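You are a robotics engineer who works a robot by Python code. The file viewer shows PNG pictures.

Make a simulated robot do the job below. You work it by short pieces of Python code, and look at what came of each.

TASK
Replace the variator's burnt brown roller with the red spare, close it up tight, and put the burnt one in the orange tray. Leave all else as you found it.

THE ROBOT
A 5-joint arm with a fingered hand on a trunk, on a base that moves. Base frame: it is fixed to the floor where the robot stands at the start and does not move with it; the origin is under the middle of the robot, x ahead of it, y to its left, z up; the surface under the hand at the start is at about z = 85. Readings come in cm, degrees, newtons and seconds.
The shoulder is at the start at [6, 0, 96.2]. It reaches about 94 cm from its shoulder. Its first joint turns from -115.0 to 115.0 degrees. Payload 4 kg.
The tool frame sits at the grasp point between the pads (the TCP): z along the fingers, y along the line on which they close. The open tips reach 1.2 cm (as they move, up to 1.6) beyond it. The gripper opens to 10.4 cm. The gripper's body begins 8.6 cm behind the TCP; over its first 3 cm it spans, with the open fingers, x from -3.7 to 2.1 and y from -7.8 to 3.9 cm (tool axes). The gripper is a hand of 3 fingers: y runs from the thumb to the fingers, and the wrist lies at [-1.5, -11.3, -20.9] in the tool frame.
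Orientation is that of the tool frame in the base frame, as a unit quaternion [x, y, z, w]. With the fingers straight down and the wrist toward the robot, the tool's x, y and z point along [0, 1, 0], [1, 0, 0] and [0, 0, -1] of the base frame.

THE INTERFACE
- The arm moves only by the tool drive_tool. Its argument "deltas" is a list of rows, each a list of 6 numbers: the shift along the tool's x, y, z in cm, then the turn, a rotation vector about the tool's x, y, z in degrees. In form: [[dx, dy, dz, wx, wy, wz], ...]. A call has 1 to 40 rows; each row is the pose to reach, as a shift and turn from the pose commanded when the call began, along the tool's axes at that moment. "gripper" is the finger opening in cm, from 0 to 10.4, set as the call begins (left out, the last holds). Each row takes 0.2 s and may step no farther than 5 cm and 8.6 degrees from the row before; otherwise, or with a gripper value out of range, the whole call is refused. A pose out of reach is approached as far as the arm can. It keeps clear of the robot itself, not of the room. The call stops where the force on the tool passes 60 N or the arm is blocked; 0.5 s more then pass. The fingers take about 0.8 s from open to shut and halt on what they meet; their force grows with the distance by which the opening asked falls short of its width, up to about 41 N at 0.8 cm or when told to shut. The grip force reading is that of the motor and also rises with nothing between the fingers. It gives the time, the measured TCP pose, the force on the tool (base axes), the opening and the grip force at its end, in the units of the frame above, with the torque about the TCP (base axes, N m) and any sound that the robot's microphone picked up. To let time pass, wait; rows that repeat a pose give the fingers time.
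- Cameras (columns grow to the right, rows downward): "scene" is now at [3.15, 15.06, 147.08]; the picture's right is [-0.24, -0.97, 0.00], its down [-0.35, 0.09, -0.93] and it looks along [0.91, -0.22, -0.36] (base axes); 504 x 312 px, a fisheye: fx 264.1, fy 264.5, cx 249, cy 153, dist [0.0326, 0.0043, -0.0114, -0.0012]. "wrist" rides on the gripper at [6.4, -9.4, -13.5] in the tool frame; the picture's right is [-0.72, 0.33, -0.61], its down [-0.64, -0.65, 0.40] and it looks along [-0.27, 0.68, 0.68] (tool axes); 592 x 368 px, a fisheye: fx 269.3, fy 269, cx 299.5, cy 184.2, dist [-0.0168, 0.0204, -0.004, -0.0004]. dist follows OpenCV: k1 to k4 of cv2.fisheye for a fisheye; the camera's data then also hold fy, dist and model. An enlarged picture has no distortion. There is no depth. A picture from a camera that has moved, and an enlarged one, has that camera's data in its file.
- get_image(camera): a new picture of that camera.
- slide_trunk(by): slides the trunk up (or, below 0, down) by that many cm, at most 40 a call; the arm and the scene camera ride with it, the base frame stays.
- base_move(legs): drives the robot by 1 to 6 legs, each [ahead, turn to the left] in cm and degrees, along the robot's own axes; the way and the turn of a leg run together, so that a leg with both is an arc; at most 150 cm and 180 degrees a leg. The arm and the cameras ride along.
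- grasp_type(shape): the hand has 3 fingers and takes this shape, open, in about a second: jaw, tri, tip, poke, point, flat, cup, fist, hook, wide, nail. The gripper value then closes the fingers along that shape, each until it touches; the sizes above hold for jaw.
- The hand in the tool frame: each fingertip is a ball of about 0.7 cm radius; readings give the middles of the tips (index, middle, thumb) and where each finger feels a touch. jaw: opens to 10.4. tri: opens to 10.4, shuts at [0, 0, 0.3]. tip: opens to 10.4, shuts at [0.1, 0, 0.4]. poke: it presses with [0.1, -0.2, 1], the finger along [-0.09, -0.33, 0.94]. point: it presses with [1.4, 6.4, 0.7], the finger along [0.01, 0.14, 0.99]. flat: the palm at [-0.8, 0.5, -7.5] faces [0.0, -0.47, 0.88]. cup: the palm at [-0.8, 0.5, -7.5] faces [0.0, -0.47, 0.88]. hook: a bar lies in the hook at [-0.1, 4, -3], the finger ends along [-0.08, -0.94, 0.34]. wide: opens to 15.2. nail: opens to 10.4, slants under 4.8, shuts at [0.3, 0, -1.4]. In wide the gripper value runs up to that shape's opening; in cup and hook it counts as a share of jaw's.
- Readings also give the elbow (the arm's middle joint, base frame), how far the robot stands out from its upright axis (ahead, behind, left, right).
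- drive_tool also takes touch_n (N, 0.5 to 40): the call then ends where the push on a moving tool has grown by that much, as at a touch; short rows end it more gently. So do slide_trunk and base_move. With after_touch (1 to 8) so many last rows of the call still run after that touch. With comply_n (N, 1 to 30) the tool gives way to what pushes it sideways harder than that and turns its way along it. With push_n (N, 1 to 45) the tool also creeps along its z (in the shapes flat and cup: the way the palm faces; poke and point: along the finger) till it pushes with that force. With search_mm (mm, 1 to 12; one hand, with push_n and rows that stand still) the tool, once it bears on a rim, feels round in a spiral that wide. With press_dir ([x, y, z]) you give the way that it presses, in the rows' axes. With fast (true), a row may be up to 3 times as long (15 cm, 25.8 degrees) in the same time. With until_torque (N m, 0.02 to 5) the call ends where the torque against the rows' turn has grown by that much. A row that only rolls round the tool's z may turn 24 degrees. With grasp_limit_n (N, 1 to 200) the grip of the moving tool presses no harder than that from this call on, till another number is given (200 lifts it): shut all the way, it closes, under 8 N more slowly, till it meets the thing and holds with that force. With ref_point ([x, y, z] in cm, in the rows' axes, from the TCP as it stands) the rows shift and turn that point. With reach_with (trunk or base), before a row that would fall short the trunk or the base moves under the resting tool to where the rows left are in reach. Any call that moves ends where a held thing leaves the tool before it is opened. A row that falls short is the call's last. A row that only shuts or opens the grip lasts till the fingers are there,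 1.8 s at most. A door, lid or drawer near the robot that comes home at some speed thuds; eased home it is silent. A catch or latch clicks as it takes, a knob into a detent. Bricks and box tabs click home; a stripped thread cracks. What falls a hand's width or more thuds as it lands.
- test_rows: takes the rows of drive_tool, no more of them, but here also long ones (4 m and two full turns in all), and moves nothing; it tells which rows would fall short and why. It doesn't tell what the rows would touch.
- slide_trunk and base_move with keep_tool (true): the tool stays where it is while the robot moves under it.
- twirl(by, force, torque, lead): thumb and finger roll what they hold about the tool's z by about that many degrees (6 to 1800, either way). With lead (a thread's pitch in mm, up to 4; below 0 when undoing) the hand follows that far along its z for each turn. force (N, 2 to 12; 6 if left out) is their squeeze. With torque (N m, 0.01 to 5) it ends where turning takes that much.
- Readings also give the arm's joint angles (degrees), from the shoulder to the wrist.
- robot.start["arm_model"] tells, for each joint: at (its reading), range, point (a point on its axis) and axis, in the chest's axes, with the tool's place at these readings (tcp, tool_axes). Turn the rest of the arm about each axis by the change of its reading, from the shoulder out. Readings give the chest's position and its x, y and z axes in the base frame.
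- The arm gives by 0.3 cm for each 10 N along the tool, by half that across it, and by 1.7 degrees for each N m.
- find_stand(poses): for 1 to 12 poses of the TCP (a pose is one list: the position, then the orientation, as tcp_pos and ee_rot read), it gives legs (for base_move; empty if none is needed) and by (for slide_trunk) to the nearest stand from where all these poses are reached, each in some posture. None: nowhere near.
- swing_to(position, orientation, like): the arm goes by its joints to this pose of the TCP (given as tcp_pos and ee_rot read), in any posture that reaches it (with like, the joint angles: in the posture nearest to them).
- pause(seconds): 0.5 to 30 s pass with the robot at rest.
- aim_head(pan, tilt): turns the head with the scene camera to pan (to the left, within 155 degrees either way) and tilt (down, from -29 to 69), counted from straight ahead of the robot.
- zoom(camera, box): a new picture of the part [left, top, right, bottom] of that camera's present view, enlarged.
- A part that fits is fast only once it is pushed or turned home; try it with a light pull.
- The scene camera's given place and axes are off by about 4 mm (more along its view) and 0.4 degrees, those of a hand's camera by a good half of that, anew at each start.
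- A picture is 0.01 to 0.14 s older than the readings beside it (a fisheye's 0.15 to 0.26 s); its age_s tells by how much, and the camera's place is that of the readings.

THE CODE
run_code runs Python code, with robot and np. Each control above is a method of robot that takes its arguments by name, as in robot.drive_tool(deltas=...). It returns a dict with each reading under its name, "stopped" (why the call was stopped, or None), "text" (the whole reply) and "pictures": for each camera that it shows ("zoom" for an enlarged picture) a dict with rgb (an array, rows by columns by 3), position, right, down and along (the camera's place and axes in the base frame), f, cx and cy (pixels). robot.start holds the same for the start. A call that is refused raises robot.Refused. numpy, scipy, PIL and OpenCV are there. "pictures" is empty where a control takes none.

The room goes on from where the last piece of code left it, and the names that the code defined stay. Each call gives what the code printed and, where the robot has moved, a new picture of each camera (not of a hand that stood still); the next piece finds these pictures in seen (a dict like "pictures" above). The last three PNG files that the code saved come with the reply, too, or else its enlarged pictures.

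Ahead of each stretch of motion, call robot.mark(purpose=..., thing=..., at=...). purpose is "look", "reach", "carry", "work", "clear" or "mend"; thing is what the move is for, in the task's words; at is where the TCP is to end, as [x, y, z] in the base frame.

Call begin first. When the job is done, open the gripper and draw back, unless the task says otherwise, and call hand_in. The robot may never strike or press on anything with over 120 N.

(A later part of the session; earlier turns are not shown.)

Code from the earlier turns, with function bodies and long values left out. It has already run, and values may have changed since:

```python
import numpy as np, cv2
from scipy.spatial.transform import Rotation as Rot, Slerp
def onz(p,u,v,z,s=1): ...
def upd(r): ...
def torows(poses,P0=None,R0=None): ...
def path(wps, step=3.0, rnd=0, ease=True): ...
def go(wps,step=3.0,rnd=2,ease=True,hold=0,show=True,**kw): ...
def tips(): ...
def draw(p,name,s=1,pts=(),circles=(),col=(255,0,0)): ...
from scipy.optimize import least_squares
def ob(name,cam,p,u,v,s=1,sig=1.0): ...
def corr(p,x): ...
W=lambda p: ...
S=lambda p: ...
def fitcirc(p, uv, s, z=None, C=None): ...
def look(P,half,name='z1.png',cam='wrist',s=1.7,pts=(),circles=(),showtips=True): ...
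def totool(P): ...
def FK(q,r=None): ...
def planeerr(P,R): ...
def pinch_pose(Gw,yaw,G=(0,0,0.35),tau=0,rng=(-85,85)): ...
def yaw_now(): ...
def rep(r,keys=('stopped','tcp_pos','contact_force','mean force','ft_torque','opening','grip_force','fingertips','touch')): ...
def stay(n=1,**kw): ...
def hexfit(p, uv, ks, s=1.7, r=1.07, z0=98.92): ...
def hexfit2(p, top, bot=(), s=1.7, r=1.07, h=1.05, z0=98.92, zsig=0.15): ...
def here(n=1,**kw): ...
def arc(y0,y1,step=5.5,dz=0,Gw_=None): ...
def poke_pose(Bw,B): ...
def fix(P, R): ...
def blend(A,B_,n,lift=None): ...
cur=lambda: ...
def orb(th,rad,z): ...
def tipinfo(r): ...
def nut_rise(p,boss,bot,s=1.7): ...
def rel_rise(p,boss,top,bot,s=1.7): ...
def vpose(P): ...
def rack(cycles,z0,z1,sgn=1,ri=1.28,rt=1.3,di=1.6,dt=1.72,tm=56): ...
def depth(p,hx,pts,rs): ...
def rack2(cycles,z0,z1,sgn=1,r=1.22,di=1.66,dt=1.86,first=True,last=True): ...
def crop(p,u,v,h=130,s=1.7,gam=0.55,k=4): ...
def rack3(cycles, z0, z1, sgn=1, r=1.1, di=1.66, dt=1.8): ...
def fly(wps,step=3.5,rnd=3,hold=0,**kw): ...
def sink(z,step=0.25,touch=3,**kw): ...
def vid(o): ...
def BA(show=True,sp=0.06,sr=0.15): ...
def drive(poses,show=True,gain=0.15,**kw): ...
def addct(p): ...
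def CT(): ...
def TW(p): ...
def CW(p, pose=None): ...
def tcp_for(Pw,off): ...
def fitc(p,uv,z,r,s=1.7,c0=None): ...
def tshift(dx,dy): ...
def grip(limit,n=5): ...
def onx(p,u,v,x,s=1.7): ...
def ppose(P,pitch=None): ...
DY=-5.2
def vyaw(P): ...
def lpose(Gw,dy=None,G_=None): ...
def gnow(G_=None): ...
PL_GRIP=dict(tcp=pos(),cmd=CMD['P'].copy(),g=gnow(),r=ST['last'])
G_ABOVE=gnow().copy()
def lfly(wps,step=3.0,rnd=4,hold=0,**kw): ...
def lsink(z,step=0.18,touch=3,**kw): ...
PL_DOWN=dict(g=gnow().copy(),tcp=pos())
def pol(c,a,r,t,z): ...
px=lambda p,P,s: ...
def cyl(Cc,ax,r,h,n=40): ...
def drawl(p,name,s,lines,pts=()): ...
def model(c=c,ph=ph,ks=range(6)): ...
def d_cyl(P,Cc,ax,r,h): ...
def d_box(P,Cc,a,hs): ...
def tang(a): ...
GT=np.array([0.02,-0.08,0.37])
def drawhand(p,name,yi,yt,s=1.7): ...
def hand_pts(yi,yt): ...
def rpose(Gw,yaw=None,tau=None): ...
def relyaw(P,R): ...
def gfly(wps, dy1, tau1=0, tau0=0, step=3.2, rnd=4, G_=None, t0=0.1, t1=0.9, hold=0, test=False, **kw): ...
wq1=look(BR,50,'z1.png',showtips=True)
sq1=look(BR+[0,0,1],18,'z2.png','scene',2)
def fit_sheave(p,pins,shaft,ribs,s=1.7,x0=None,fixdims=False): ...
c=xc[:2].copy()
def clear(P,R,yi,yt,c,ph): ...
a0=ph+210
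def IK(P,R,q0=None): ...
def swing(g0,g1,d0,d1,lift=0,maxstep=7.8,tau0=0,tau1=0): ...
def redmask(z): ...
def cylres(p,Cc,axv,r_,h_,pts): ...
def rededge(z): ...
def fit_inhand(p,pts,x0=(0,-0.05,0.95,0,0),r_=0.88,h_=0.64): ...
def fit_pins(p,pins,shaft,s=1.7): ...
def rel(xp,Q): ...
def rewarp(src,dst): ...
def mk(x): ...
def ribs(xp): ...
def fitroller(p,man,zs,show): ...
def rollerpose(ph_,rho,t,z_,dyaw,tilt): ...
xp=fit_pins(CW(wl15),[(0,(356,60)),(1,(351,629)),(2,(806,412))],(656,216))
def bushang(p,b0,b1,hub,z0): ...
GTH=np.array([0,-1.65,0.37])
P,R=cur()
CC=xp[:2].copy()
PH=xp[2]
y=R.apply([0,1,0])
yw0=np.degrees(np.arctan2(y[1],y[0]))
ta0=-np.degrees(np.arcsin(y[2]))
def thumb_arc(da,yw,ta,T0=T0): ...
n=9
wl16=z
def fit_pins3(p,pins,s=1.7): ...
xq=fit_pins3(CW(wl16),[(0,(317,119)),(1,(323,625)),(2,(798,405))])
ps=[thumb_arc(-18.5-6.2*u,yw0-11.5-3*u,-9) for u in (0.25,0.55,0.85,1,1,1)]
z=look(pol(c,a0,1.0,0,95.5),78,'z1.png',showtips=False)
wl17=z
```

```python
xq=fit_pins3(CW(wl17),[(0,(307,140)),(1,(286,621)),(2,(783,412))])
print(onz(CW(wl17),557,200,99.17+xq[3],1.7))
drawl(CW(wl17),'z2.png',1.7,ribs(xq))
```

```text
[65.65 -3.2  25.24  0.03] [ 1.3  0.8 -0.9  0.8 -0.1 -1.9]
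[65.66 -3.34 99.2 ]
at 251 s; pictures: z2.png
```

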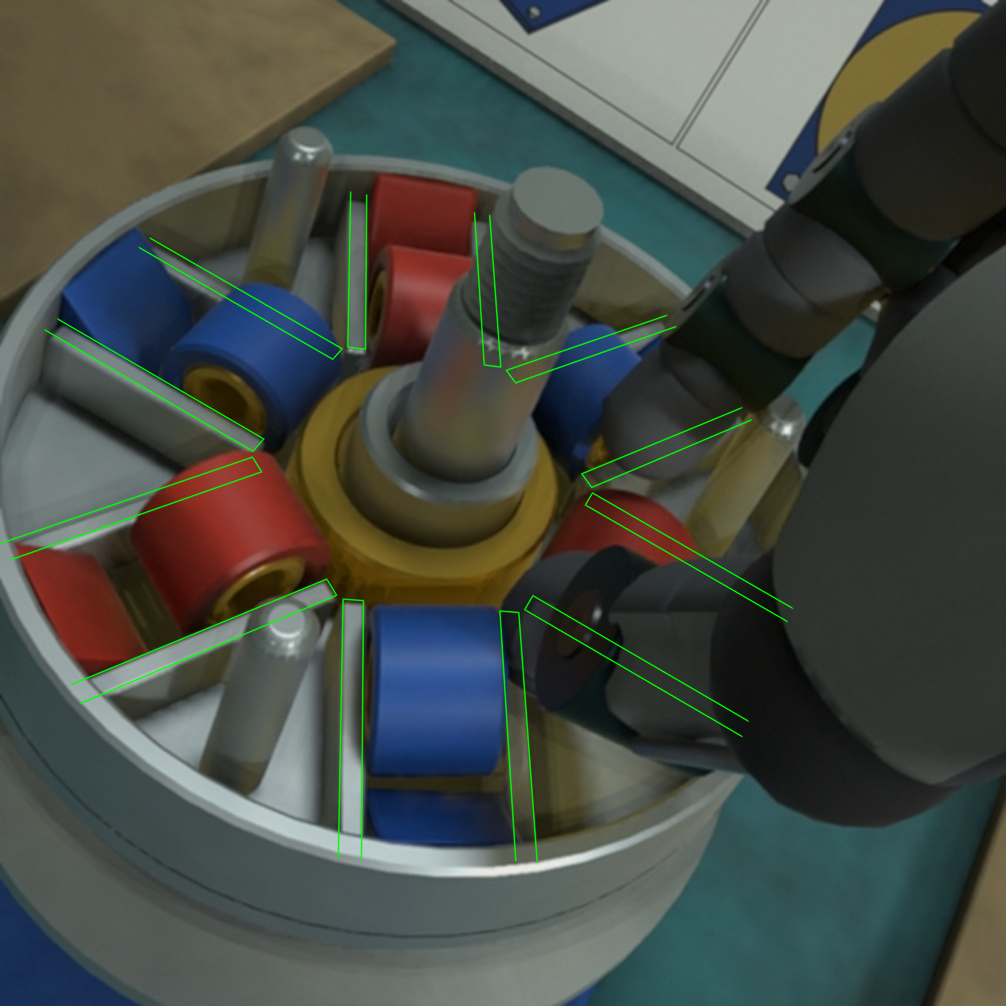

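```python
def bluemask(z):
    im=cv2.GaussianBlur(z['rgb'],(0,0),0.8).astype(float); return (im[...,2]>1.9*im[...,0])&(im[...,2]>1.35*im[...,1])&(im[...,2]>35)
p=CW(wl17)
L=[]
for k,rho in ((0,2.66),(1,2.66),(2,2.95),(3,2.62),(4,2.66),(5,2.66)):
    a=xq[2]+30+60*k; L+=cyl(pol(xq[:2],a,rho,0,94.3+xq[3]),tang(a),0.89,0.68)
drawl(p,'z1.png',1.7,L)
# as first seen
for k in ('wb1','wb2','wb3','wr1','wr2'):
    print(k,k in globals())
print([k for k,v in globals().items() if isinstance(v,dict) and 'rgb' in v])
```

```text
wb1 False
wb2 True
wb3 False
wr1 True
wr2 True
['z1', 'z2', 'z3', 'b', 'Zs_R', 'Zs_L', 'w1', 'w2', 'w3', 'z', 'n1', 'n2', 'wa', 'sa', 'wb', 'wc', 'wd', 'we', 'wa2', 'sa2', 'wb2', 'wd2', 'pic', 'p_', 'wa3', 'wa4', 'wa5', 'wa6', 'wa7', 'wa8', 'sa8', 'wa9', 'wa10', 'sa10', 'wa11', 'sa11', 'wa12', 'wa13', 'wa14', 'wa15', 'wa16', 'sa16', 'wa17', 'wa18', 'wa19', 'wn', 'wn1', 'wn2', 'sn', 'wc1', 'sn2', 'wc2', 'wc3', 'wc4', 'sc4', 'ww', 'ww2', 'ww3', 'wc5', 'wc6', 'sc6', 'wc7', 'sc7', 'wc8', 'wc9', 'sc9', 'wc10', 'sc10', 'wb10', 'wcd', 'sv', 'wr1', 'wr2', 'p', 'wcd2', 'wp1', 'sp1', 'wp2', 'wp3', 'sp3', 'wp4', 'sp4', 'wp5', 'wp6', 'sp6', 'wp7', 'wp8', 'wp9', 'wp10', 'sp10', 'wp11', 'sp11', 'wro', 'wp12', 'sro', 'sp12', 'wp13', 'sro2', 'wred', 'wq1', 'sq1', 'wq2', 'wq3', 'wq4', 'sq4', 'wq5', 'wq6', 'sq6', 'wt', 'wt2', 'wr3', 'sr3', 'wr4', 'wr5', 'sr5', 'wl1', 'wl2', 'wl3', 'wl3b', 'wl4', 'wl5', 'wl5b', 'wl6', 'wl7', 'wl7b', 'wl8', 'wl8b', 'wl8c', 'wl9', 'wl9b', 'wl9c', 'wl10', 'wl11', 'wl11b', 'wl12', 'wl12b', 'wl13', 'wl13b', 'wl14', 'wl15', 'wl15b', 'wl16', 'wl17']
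at 251 s; pictures: z1.png
```

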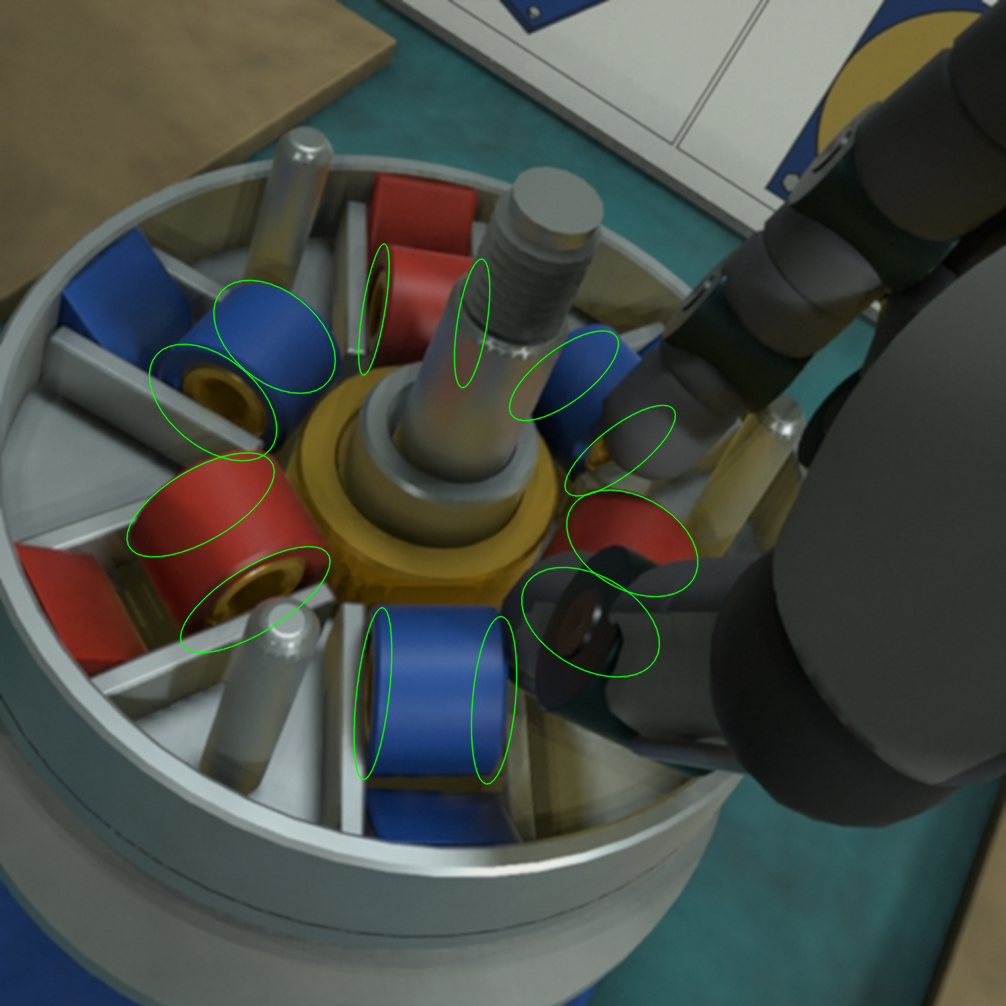

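```python
g0=gnow(GT); print(g0)
ps=[rpose(g0+[0.02,-0.03,0.3],-30.5,-8.5),rpose(g0+[0,-0.05,0.8],-30,-7),rpose(g0+[-0.2,-0.05,1.3],-29.5,-5),rpose(g0+[-0.35,0,1.5],-29,-4)]; ps+=[ps[-1]]*2
robot.mark(purpose='clear',thing='red spare roller',at=[float(v) for v in ps[-1][0]])
r=drive(ps)
z=look(pol(c,a0,1.0,0,95.5),78,'z1.png',showtips=False); wl18=z
z=look(pol(c,a0,2.3,0,94.5),14,'z3.png',cam='scene',s=2,showtips=False)
```

```text
[64.12 -5.02 95.71]
   err [-0.08  0.14 -0.23] [0.05 0.04 0.11]
t 252.3 yaw -29.1 {'tcp_pos': [63.68, -5.03, 97.33], 'contact_force': [-0.8, -0.2, 0.2], 'mean force': [0.23, -0.13, -0.12], 'ft_torque': [0.0, -0.02, 0.05], 'opening': 1.4, 'grip_force': 0.1, 'fingertips': [[0.02, 1.5, 0.42], [-0.95, -0.3, -4.73], [-0.03, -1.58, 0.33]]} []
at 252 s; pictures: scene, wrist, z1.png, z3.png
```

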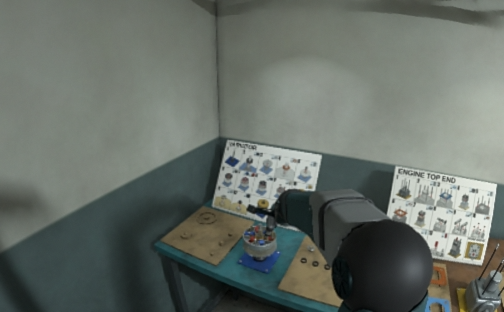

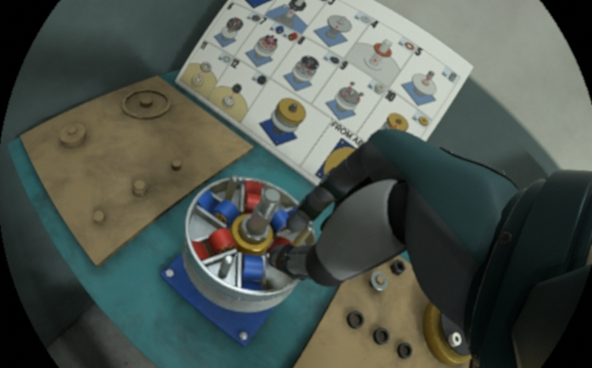

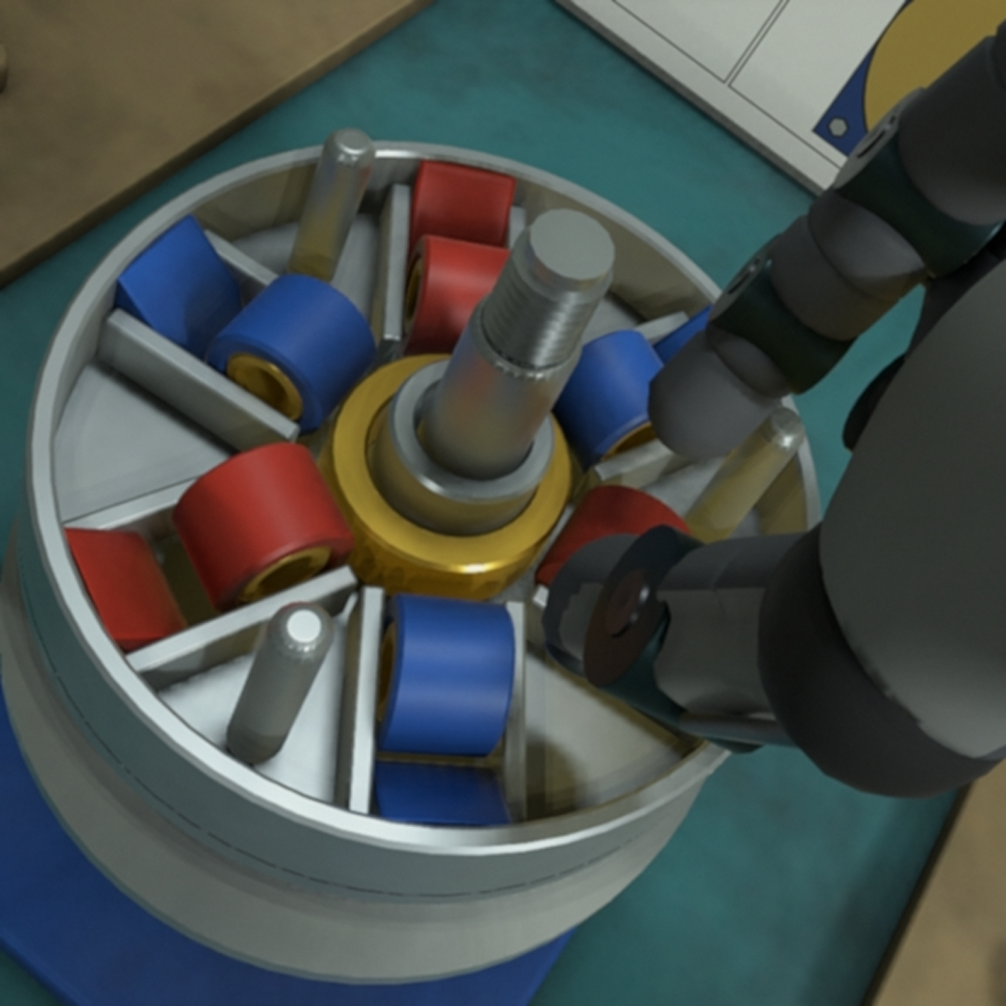

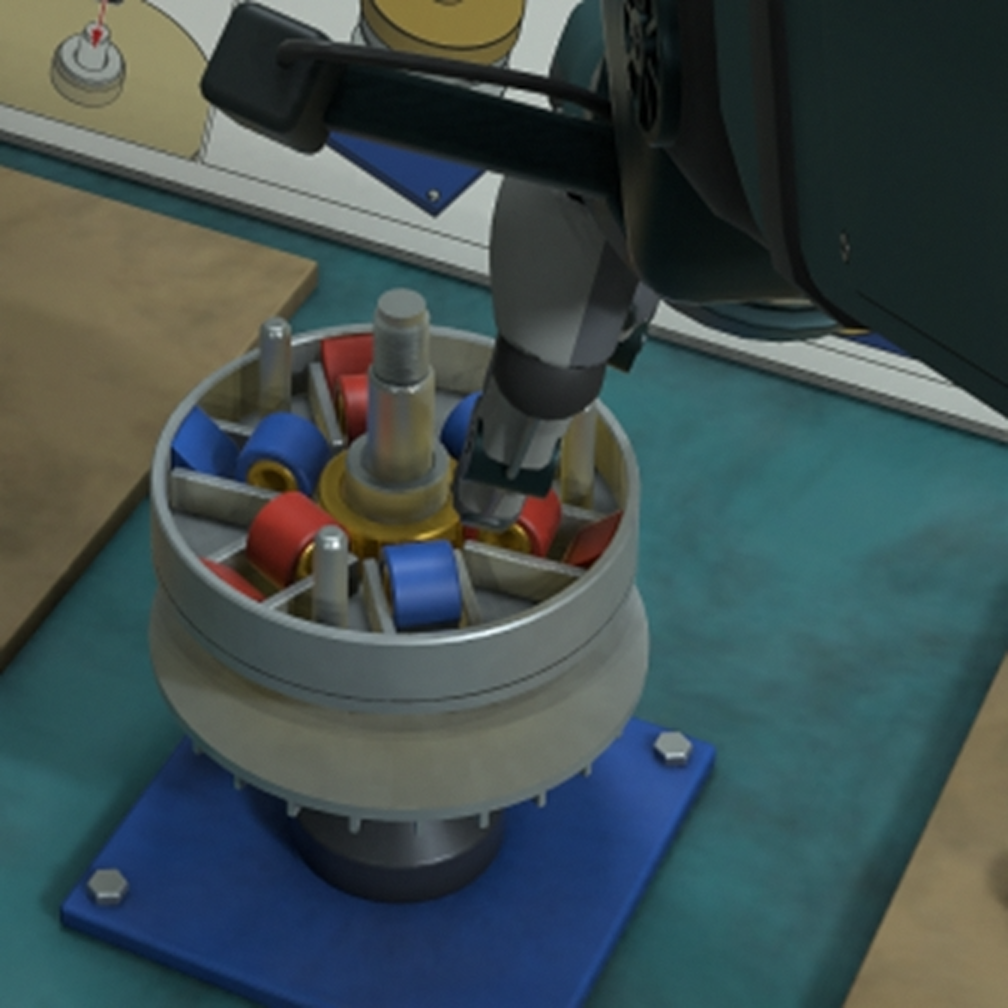

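```python
p=CW(wl18)
xq=fit_pins3(p,[(0,(350,140)),(1,(304,625)),(2,(783,423))])
print(onz(p,571,245,99.17+xq[3],1.7))
m=bluemask(wl18).astype(np.uint8); m[int(757/1.7):,:]=0; m[:int(585/1.7),:]=0
cs=max(cv2.findContours(m,cv2.RETR_EXTERNAL,cv2.CHAIN_APPROX_NONE)[0],key=len)[:,0,:].astype(float)
cs=cs[(cs[:,0]>398/1.7)]
a=xq[2]+150
f=lambda x: cylres(p,pol(xq[:2],a,x[0],x[1],94.3+xq[3]),tang(a+x[2]*30),0.88,0.66,cs)
o=least_squares(f,[2.9,0,0],jac=lambda x:np.array([(f(x+e*0.01)-f(x-e*0.01))/0.02 for e in np.eye(3)]).T,loss='soft_l1'); print(o.x*[1,1,30])
L=[]
for k,rho in ((0,2.66),(1,2.66),(2,o.x[0]),(3,2.62),(4,2.66),(5,2.66)):
    a=xq[2]+30+60*k; L+=cyl(pol(xq[:2],a,rho,0,94.3+xq[3]),tang(a),0.89,0.68)
drawl(p,'z1.png',1.7,L+ribs(xq))
draw(wq1,'z2.png',1.7)
```

```text
[65.77 -3.17 25.37  0.11] [ 1.4  1.3 -1.3  0.7  0.2 -2.2]
[65.75 -3.29 99.28]
[ 2.96 -0.03  0.75]
at 252 s; pictures: z1.png, z2.png
```

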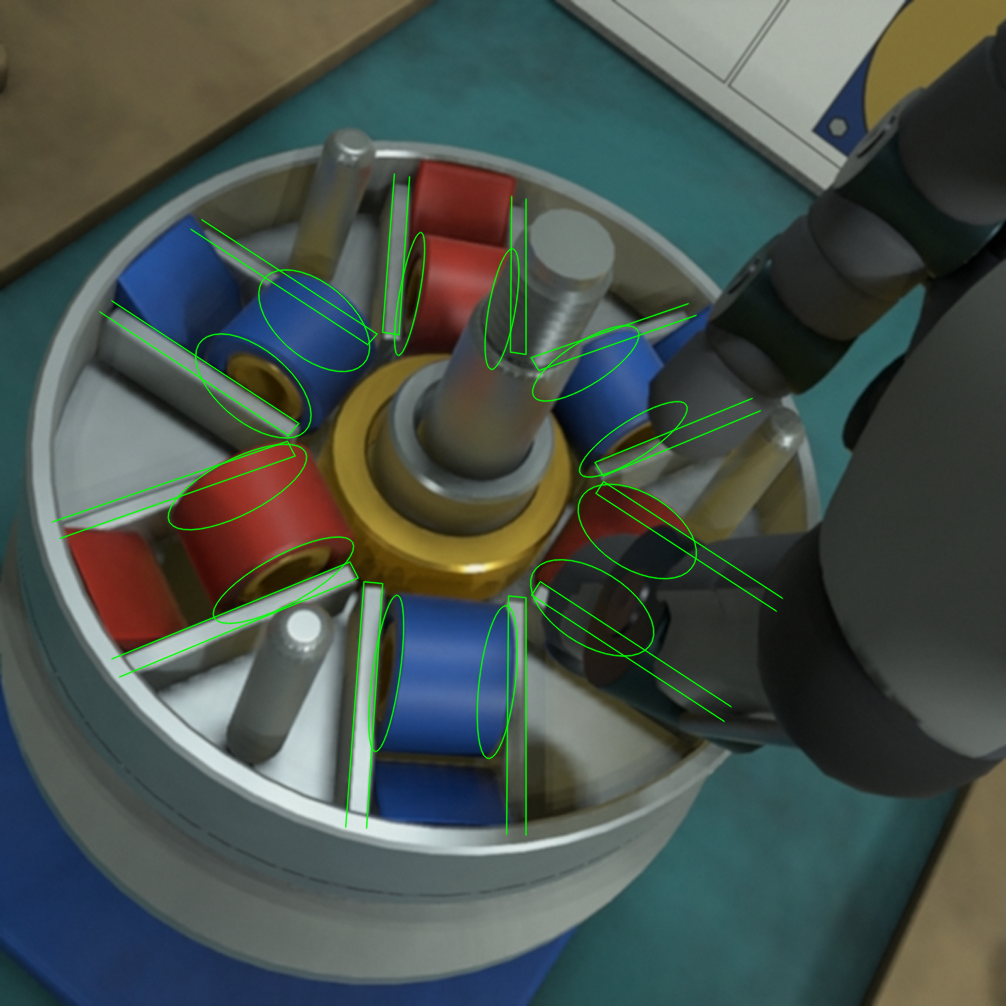

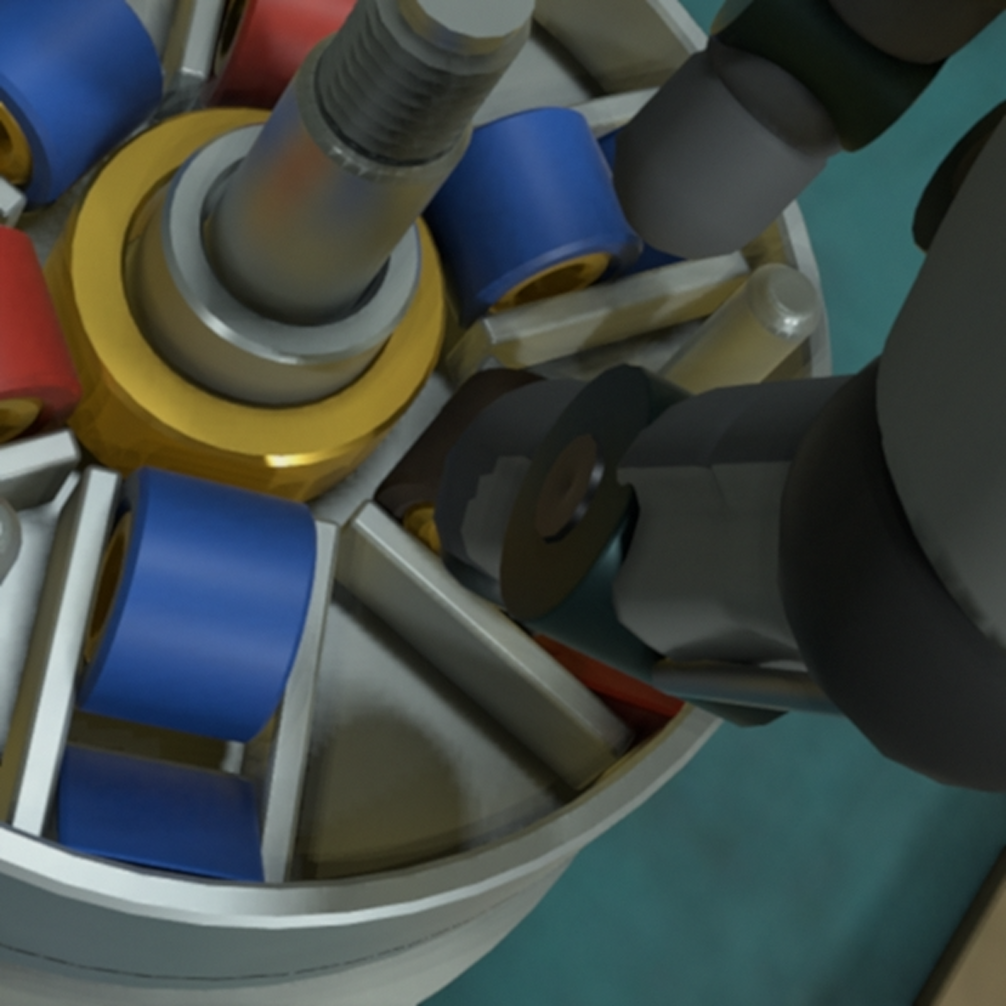

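```python
CC=xq[:2].copy(); PH=xq[2]; DZ=xq[3]
def tpose(rho,z_,yw,ta,yt=0.95,t=0.1):
    return pinch_pose(pol(CC,PH+150,rho,t,z_+DZ),yw,np.array([0,-yt,0.32]),tau=ta)
for yw,ta in ((-29,-6),(-33,-6),(-33,-10),(-38,-6)):
    for rho in (3.9,3.15):
        P,R,s=tpose(rho,95.78,yw,ta); print(yw,ta,rho,round(s,1),clear(P-[0,0,DZ],R,0.85,0.95,CC,PH))
P,R=cur(); print(rel([*CC,PH-60,DZ],P+R.apply([0,-1.58,0.33])))
# rim height
for zr in (95.0,95.2,95.4,95.6):
    Q=np.array([onz(p,u,v,zr+DZ,1.7) for u,v in ((52,440),(75,330),(150,222),(300,163),(130,665),(300,800),(450,830),(600,808),(700,742))])[:,:2]
    print(zr,np.linalg.norm(Q-CC,axis=1))
```

```text
-29 -6 3.9 20.5 {'idx-nbN': 0.04}
-29 -6 3.15 20.6 {'thumb-nbN': -0.1}
-33 -6 3.9 24.6 {'idx-nbN': 0.07}
-33 -6 3.15 24.6 {'thumb-nbN': -0.1}
-33 -10 3.9 26.3 {'idx-nbN': 0.18}
-33 -10 3.15 26.3 {'thumb-nbN': -0.1}
-38 -6 3.9 30.2 {'idx-nbN': 0.12}
-38 -6 3.15 30.2 {'thumb-nbN': -0.1}
[ 3.23  1.4  97.  ]
95.0 [4.91 4.93 5.01 4.79 4.94 5.03 4.99 4.98 4.88]
95.2 [4.93 4.91 4.93 4.65 5.01 5.11 5.06 5.03 4.9 ]
95.4 [4.94 4.88 4.85 4.51 5.08 5.18 5.13 5.07 4.91]
95.6 [4.96 4.86 4.78 4.38 5.14 5.26 5.2  5.12 4.93]
at 252 s; pictures: none, as the robot has not moved
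```

```python
seq=[(3.45,0.9,97.0,-29.5,-5.5,1.3),(3.75,0.45,96.7,-30.3,-7,1.05),(3.95,0.15,96.25,-31,-8.5,0.95),(3.92,0.1,95.88,-31,-9,0.95),(3.75,0.1,95.76,-31,-9,0.95),(3.55,0.1,95.75,-31,-9,0.95),(3.35,0.1,95.75,-31,-9,0.95),(3.17,0.1,95.76,-31,-9,0.95),(3.1,0.1,95.8,-31,-9,0.95),(3.1,0.1,96.2,-31,-9,0.95),(3.25,0.5,96.9,-30,-7,0.95),(3.4,1.2,97.5,-29,-5,0.95)]
ps=[tpose(a_,z_,yw,ta,yt,t_)[:2] for a_,t_,z_,yw,ta,yt in seq]; ps+=[ps[-1]]*2
robot.mark(purpose='mend',thing='blue roller',at=[float(v) for v in ps[8][0]])
r=drive(ps,gripper=0.3,touch_n=4)
z=look(pol(c,a0,1.0,0,95.5),78,'z1.png',showtips=False); wl19=z
z=look(pol(c,a0,2.3,0,94.5),14,'z3.png',cam='scene',s=2,showtips=False)
```

```text
cmd [63.32 -3.58 96.32]
t 254.9 yaw -30.9 {'stopped': "stopped in row 9: the force on the tool changed by as much as was asked; the commanded pose now lies on the row's line, as far along as the tool got", 'tcp_pos': [63.32, -3.38, 96.35], 'contact_force': [-1.0, -0.7, 2.4], 'ft_torque': [-0.02, 0.02, -0.01], 'opening': 0.13, 'grip_force': 0.0, 'fingertips': [[0.12, 0.84, 0.46], [-0.95, -0.3, -4.73], [0.0, -0.89, 0.34]], 'touch': [None, None, [-0.23, -0.98, 1.09]]} []
at 255 s; pictures: scene, wrist, z1.png, z3.png
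```

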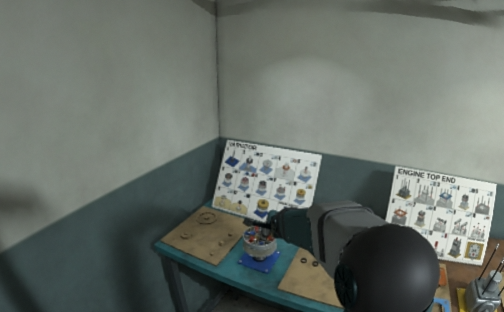

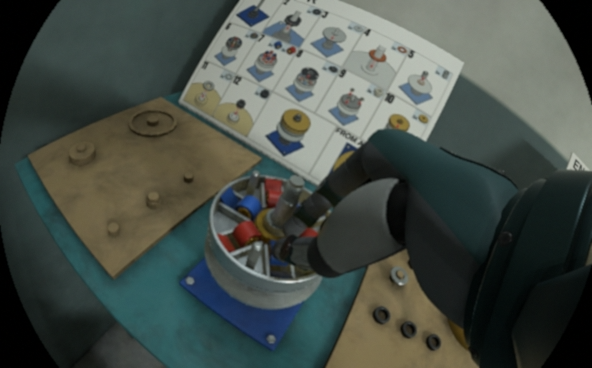

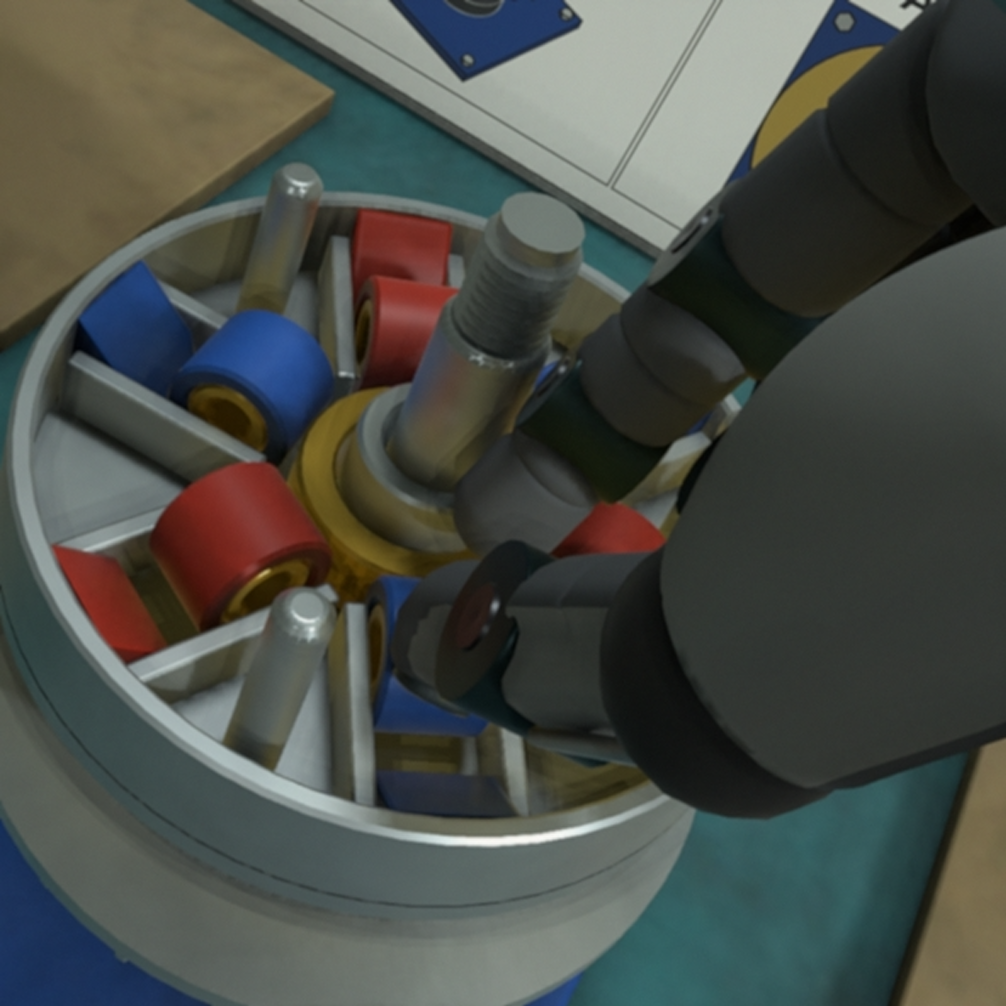

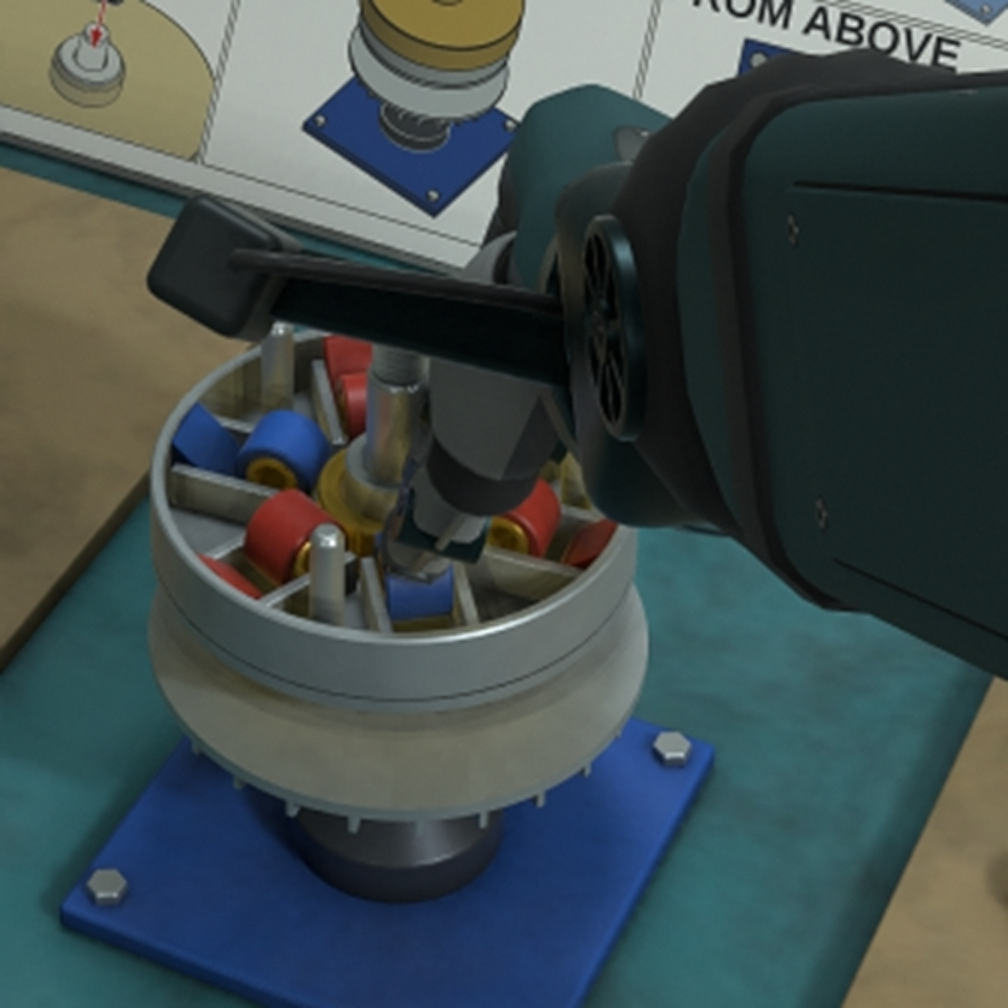

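```python
g0=gnow(GT)
robot.mark(purpose='reach',thing='ramp plate',at=[float(v) for v in lpose(PL_DOWN['g'])[0]])
end=lpose([54.75,-32.45,94.5]); ge=end[0]+end[1].apply(GT)
r=gfly([g0+[0,0,1.2],g0+[-0.9,-1.2,3.4],[58,-16,99.5],[55.2,-29.5,97],ge],DY,tau1=0,step=3.2,rnd=2.5,t0=0.2,t1=0.9)
r=upd(robot.grasp_type(shape='nail')); rep(r)
z=look(np.r_[CC,95],14,'z2.png',cam='scene',s=2,showtips=False); sl20=z
z=look(np.array([54.7,-32.5,89]),95,'z1.png',showtips=False); wl20=z
```

```text
err [ 0.05  0.08 -0.16] [-0.15 -0.28 -0.29]
t 258.6 yaw -40.1 {'tcp_pos': [54.72, -32.53, 93.53], 'contact_force': [-0.3, 0.2, 0.5], 'ft_torque': [0.0, 0.02, 0.02], 'opening': 0.08, 'grip_force': 0.1, 'fingertips': [[0.12, 0.84, 0.46], [-0.95, -0.3, -4.73], [0.0, -0.89, 0.34]]} []
t 259.5 yaw -40.1 {'tcp_pos': [54.68, -32.54, 93.56], 'contact_force': [-0.3, 0.0, 1.1], 'ft_torque': [0.03, 0.01, 0.03], 'opening': 9.76, 'grip_force': 0.0, 'fingertips': [[0.06, 5.68, 0.4], [-0.95, -0.3, -4.73], [0.12, -5.51, 0.33]]} []
at 260 s; pictures: scene, wrist, z2.png, z1.png
```

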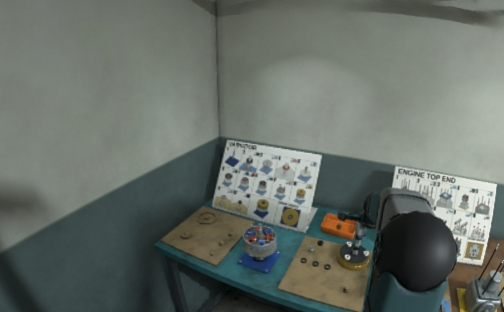

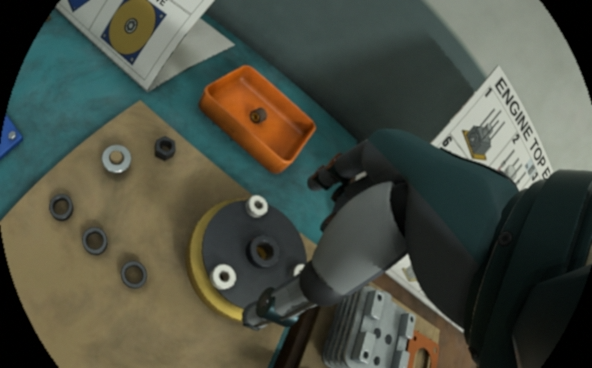

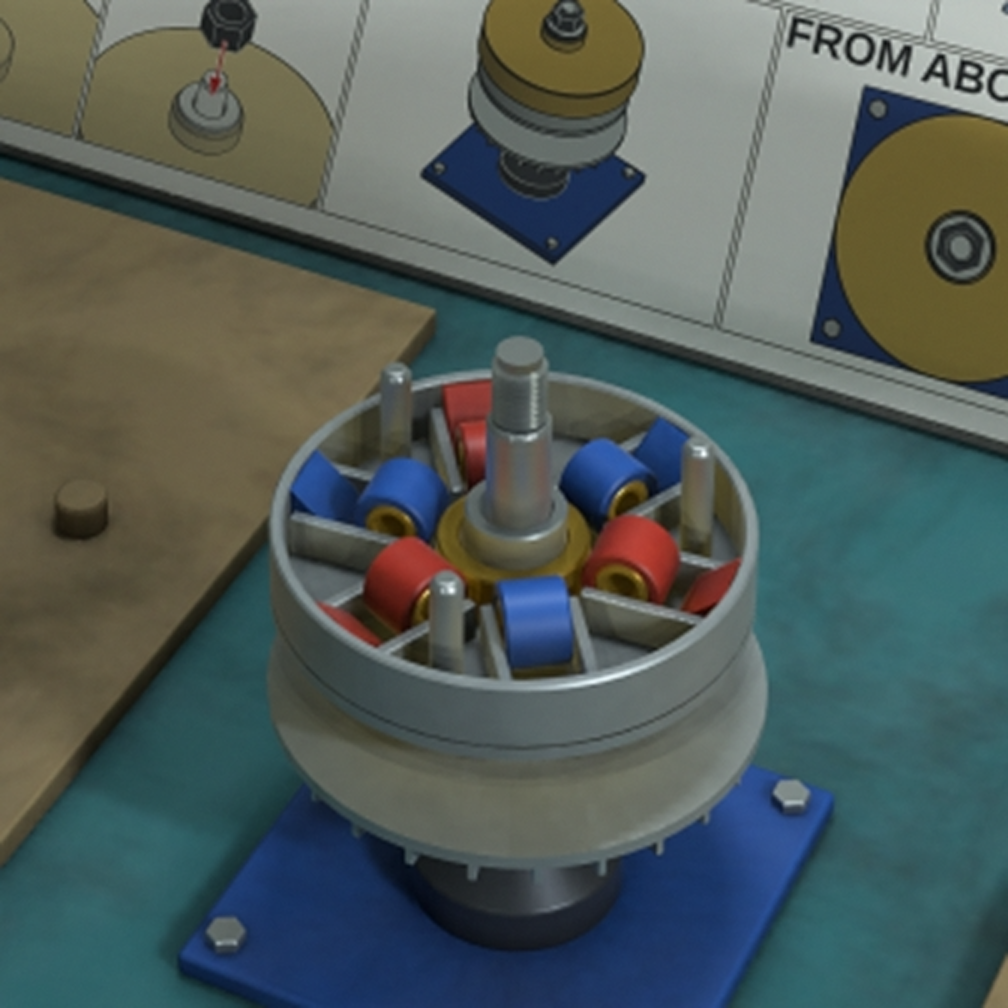

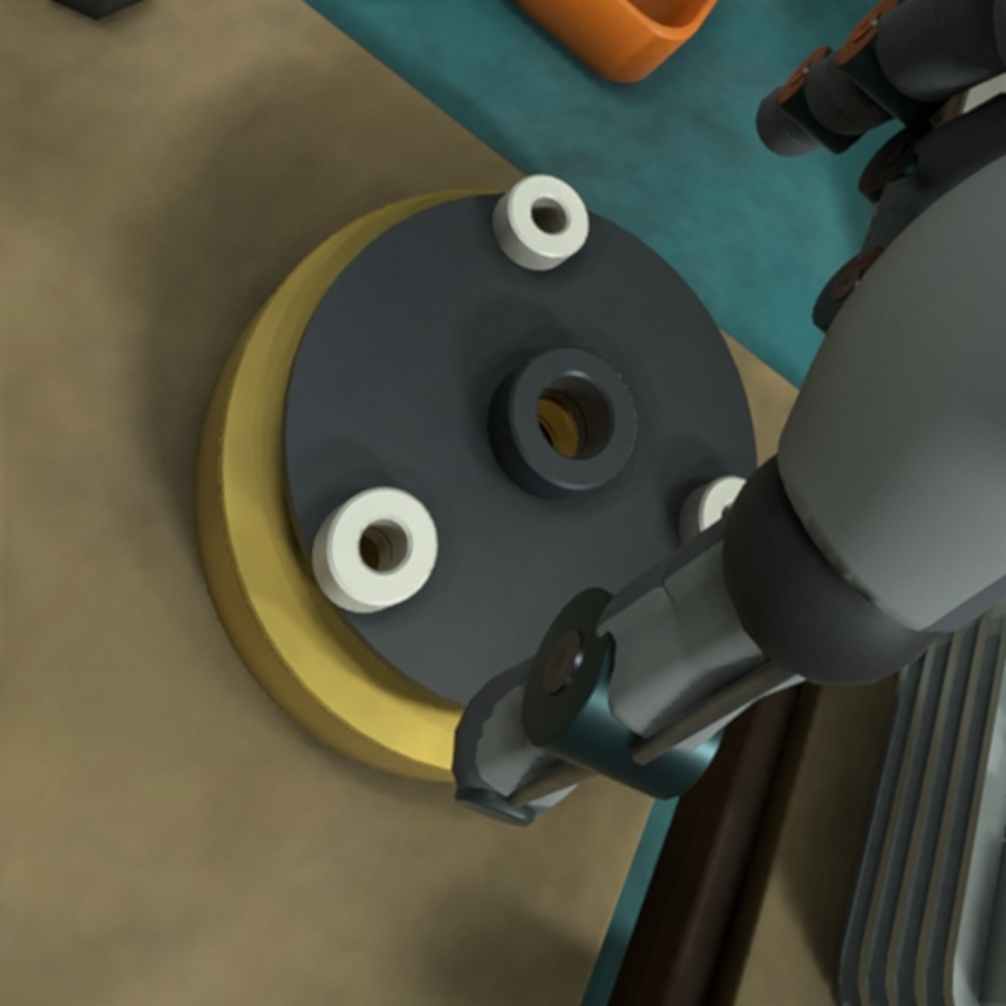

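```python
xb=bushang(CW(wl20),(549,215),(385,546),(575,417),89.5); xb2=bushang(W(wl20),(549,215),(385,546),(575,417),89.5)
print('over shaft', xb[2]-vyaw(PL_DOWN['g'])+vyaw(G_ABOVE))
ps_=S(sl20)
pp=np.array([onz(ps_,u,v,96.33,2) for u,v in ((397,371),(448,580),(699,446))]); cen=pp.mean(0); print(cen,onz(ps_,520,350,99.17,2))
print([round((np.degrees(np.arctan2(*(q-cen)[1::-1]))-120*k)%360,1) for k,q in enumerate(pp)],np.linalg.norm(pp-cen,axis=1))
for nm in ('sq1','sp11'): pass
draw(sq1,'z1.png',2)
print(PL_GRIP['r']['text'])
```

```text
[ 54.8  -32.52  -6.03  89.52] [ 0.9  0.8 -0.2  0.9 -0.6 -1.7]
[ 54.72 -32.5   -5.83  89.48] [ 0.8  0.8 -0.1  0.8 -0.6 -1.6]
over shaft 24.51019389761221
[65.58 -3.14 96.33] [65.57 -3.22 99.17]
[np.float64(24.4), np.float64(24.4), np.float64(24.3)] [3.97 3.96 3.97]
t: 158.1
tcp_pos: [65.61, -3.48, 95.02]
ee_rot: [0.763, 0.646, 0.022, -0.019]
contact_force: [-1.0, -1.8, 2.1]
mean force: [0.07, -1.24, 1.16]
ft_torque: [0.01, 0.0, 0.0]
opening: 1.84
grip_force: 11.5
shape: nail
fingertips: [[0.28, 1.59, -1.36], [-0.9, -0.4, -5.17], [0.19, -1.89, -1.53]]
touch: [[-0.15, 1.09, -0.91], -, [0.02, -1.36, -1.1]]
joint angles: [5.0, 18.6, 0.0, 96.1, 0.0, 28.2, 5.6]
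elbow: [20.1, -1.17, 127.45]
joints allow a turn about the tool's z of: [0.0, 0.0]
trunk travel left (down, up): [-47.5, 51.5]
robot x, y, heading: [-0.04, -0.42, 0.1]
stands out: [71.6, 28.6, 32.6, 32.6]
chest position: [-0.07, -0.08, 96.18]
chest axes: [[1.0, 0.0, 0.0002], [0.0, 1.0, 0.0001], [-0.0002, -0.0001, 1.0]]
head pan, tilt: [-13.7, 21.1]
at 260 s; pictures: z1.png
```

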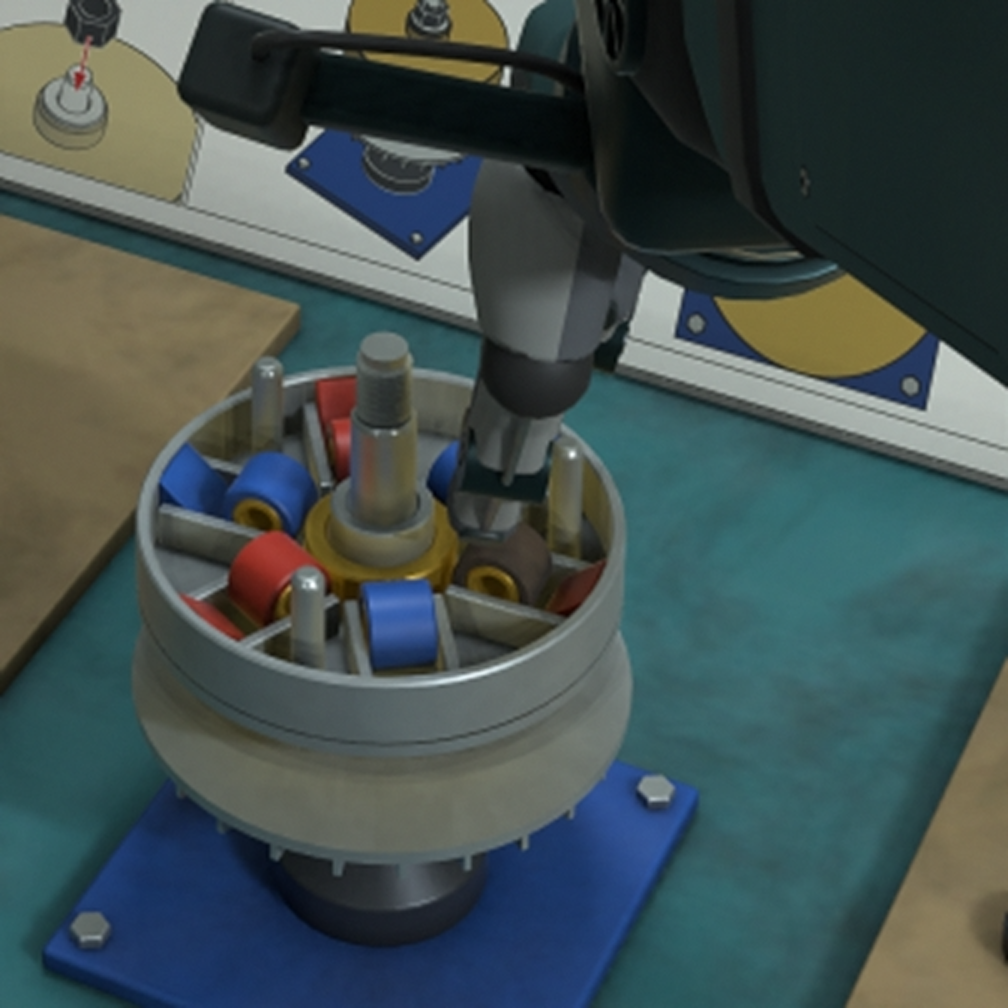

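```python
gp=np.array([54.7,-32.47,89.0]); g0=gnow()
zs=[94.2,93.5,92.5,91.5,90.6,90.0,89.6]
r=drive([lpose([gp[0],gp[1],z_]) for z_ in zs],gripper=3.3)
r=lsink(88.85,step=0.17,touch=2.5)
print(gnow())
z=look(np.array([54.7,-32.5,89.3]),135,'z1.png',showtips=False); wl21=z
```

```text
err [-0.11  0.06 -0.12] [-0.3  -0.14 -0.24]
t 262.0 yaw -40.1 {'tcp_pos': [54.51, -32.57, 88.67], 'contact_force': [0.4, -0.2, 0.6], 'ft_torque': [0.0, -0.02, 0.0], 'opening': 3.31, 'grip_force': 0.0, 'fingertips': [[0.13, 2.2, -1.34], [-0.93, -0.36, -4.85], [0.19, -2.45, -1.52]]} []
   cmd [ 54.6  -32.62  88.15]
t 263.9 yaw -40.2 {'stopped': "stopped in row 5: the force on the tool changed by as much as was asked; the commanded pose now lies on the row's line, as far along as the tool got", 'tcp_pos': [54.57, -32.63, 88.15], 'contact_force': [-0.1, -0.3, 0.2], 'ft_torque': [-0.02, 0.02, -0.01], 'opening': 3.32, 'grip_force': 0.0, 'fingertips': [[0.27, 2.45, -1.42], [-0.9, -0.45, -4.76], [0.06, -2.55, -1.47]], 'touch': [[0.53, 2.02, -0.6], None, None]} []
[ 54.68 -32.46  88.96]
at 264 s; pictures: scene, wrist, z1.png
```

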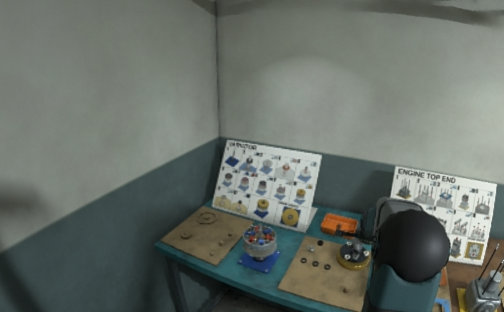

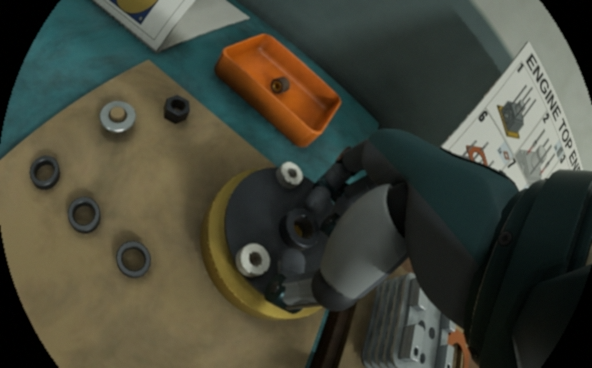

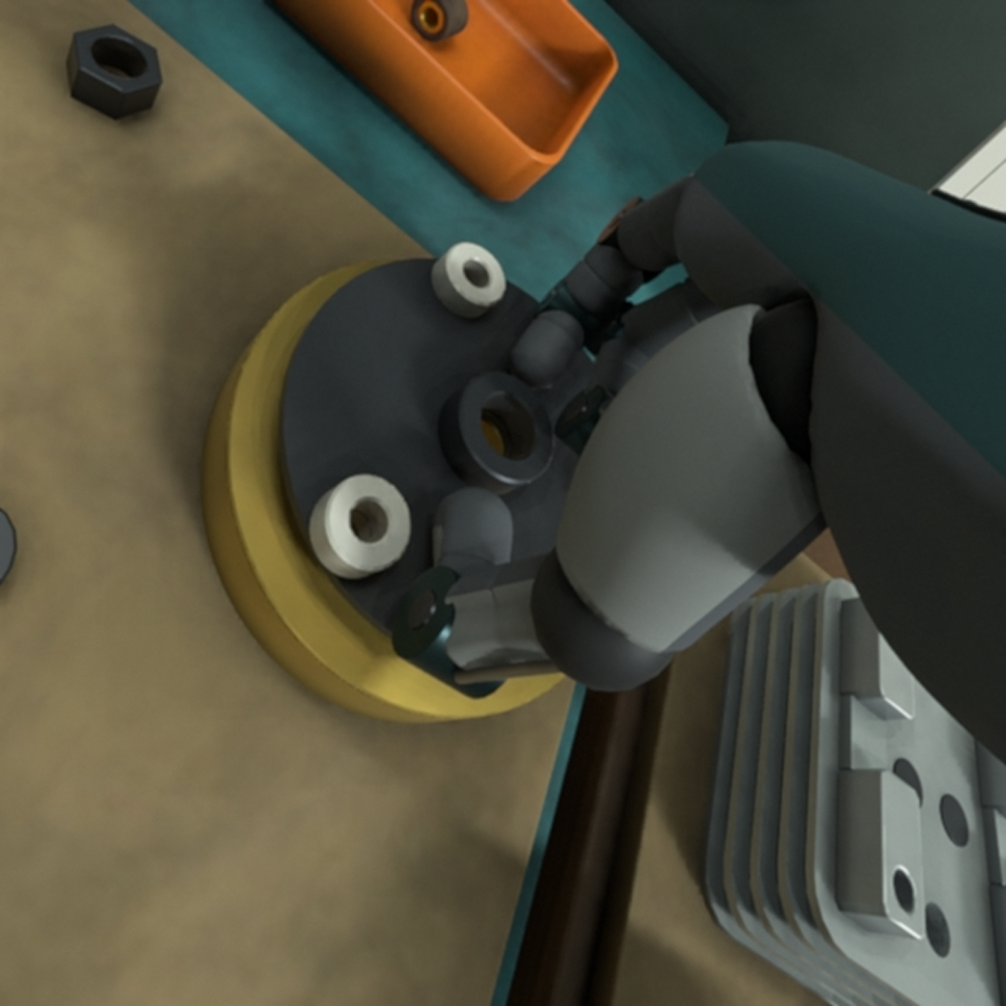

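```python
r=grip(14,4)
PL2={'g':gnow(),'pose':cur()}
z=look(np.array([54.7,-32.5,89.3]),110,'z1.png',showtips=False); wl22=z
```

```text
err [-0.04 -0.02  0.  ] [-0.2  -0.09 -0.08]
t 265.2 yaw -40.2 {'tcp_pos': [54.56, -32.64, 88.15], 'contact_force': [-0.7, 0.6, 1.0], 'mean force': [0.1, 0.12, 0.58], 'ft_torque': [0.02, 0.01, 0.0], 'opening': 2.0, 'grip_force': 13.6, 'fingertips': [[0.32, 1.63, -1.42], [-0.94, -0.38, -5.06], [0.17, -1.93, -1.53]], 'touch': [[0.03, 1.08, -1.02], None, [0.05, -1.33, -1.11]]} []
at 265 s; pictures: scene, wrist, z1.png
```

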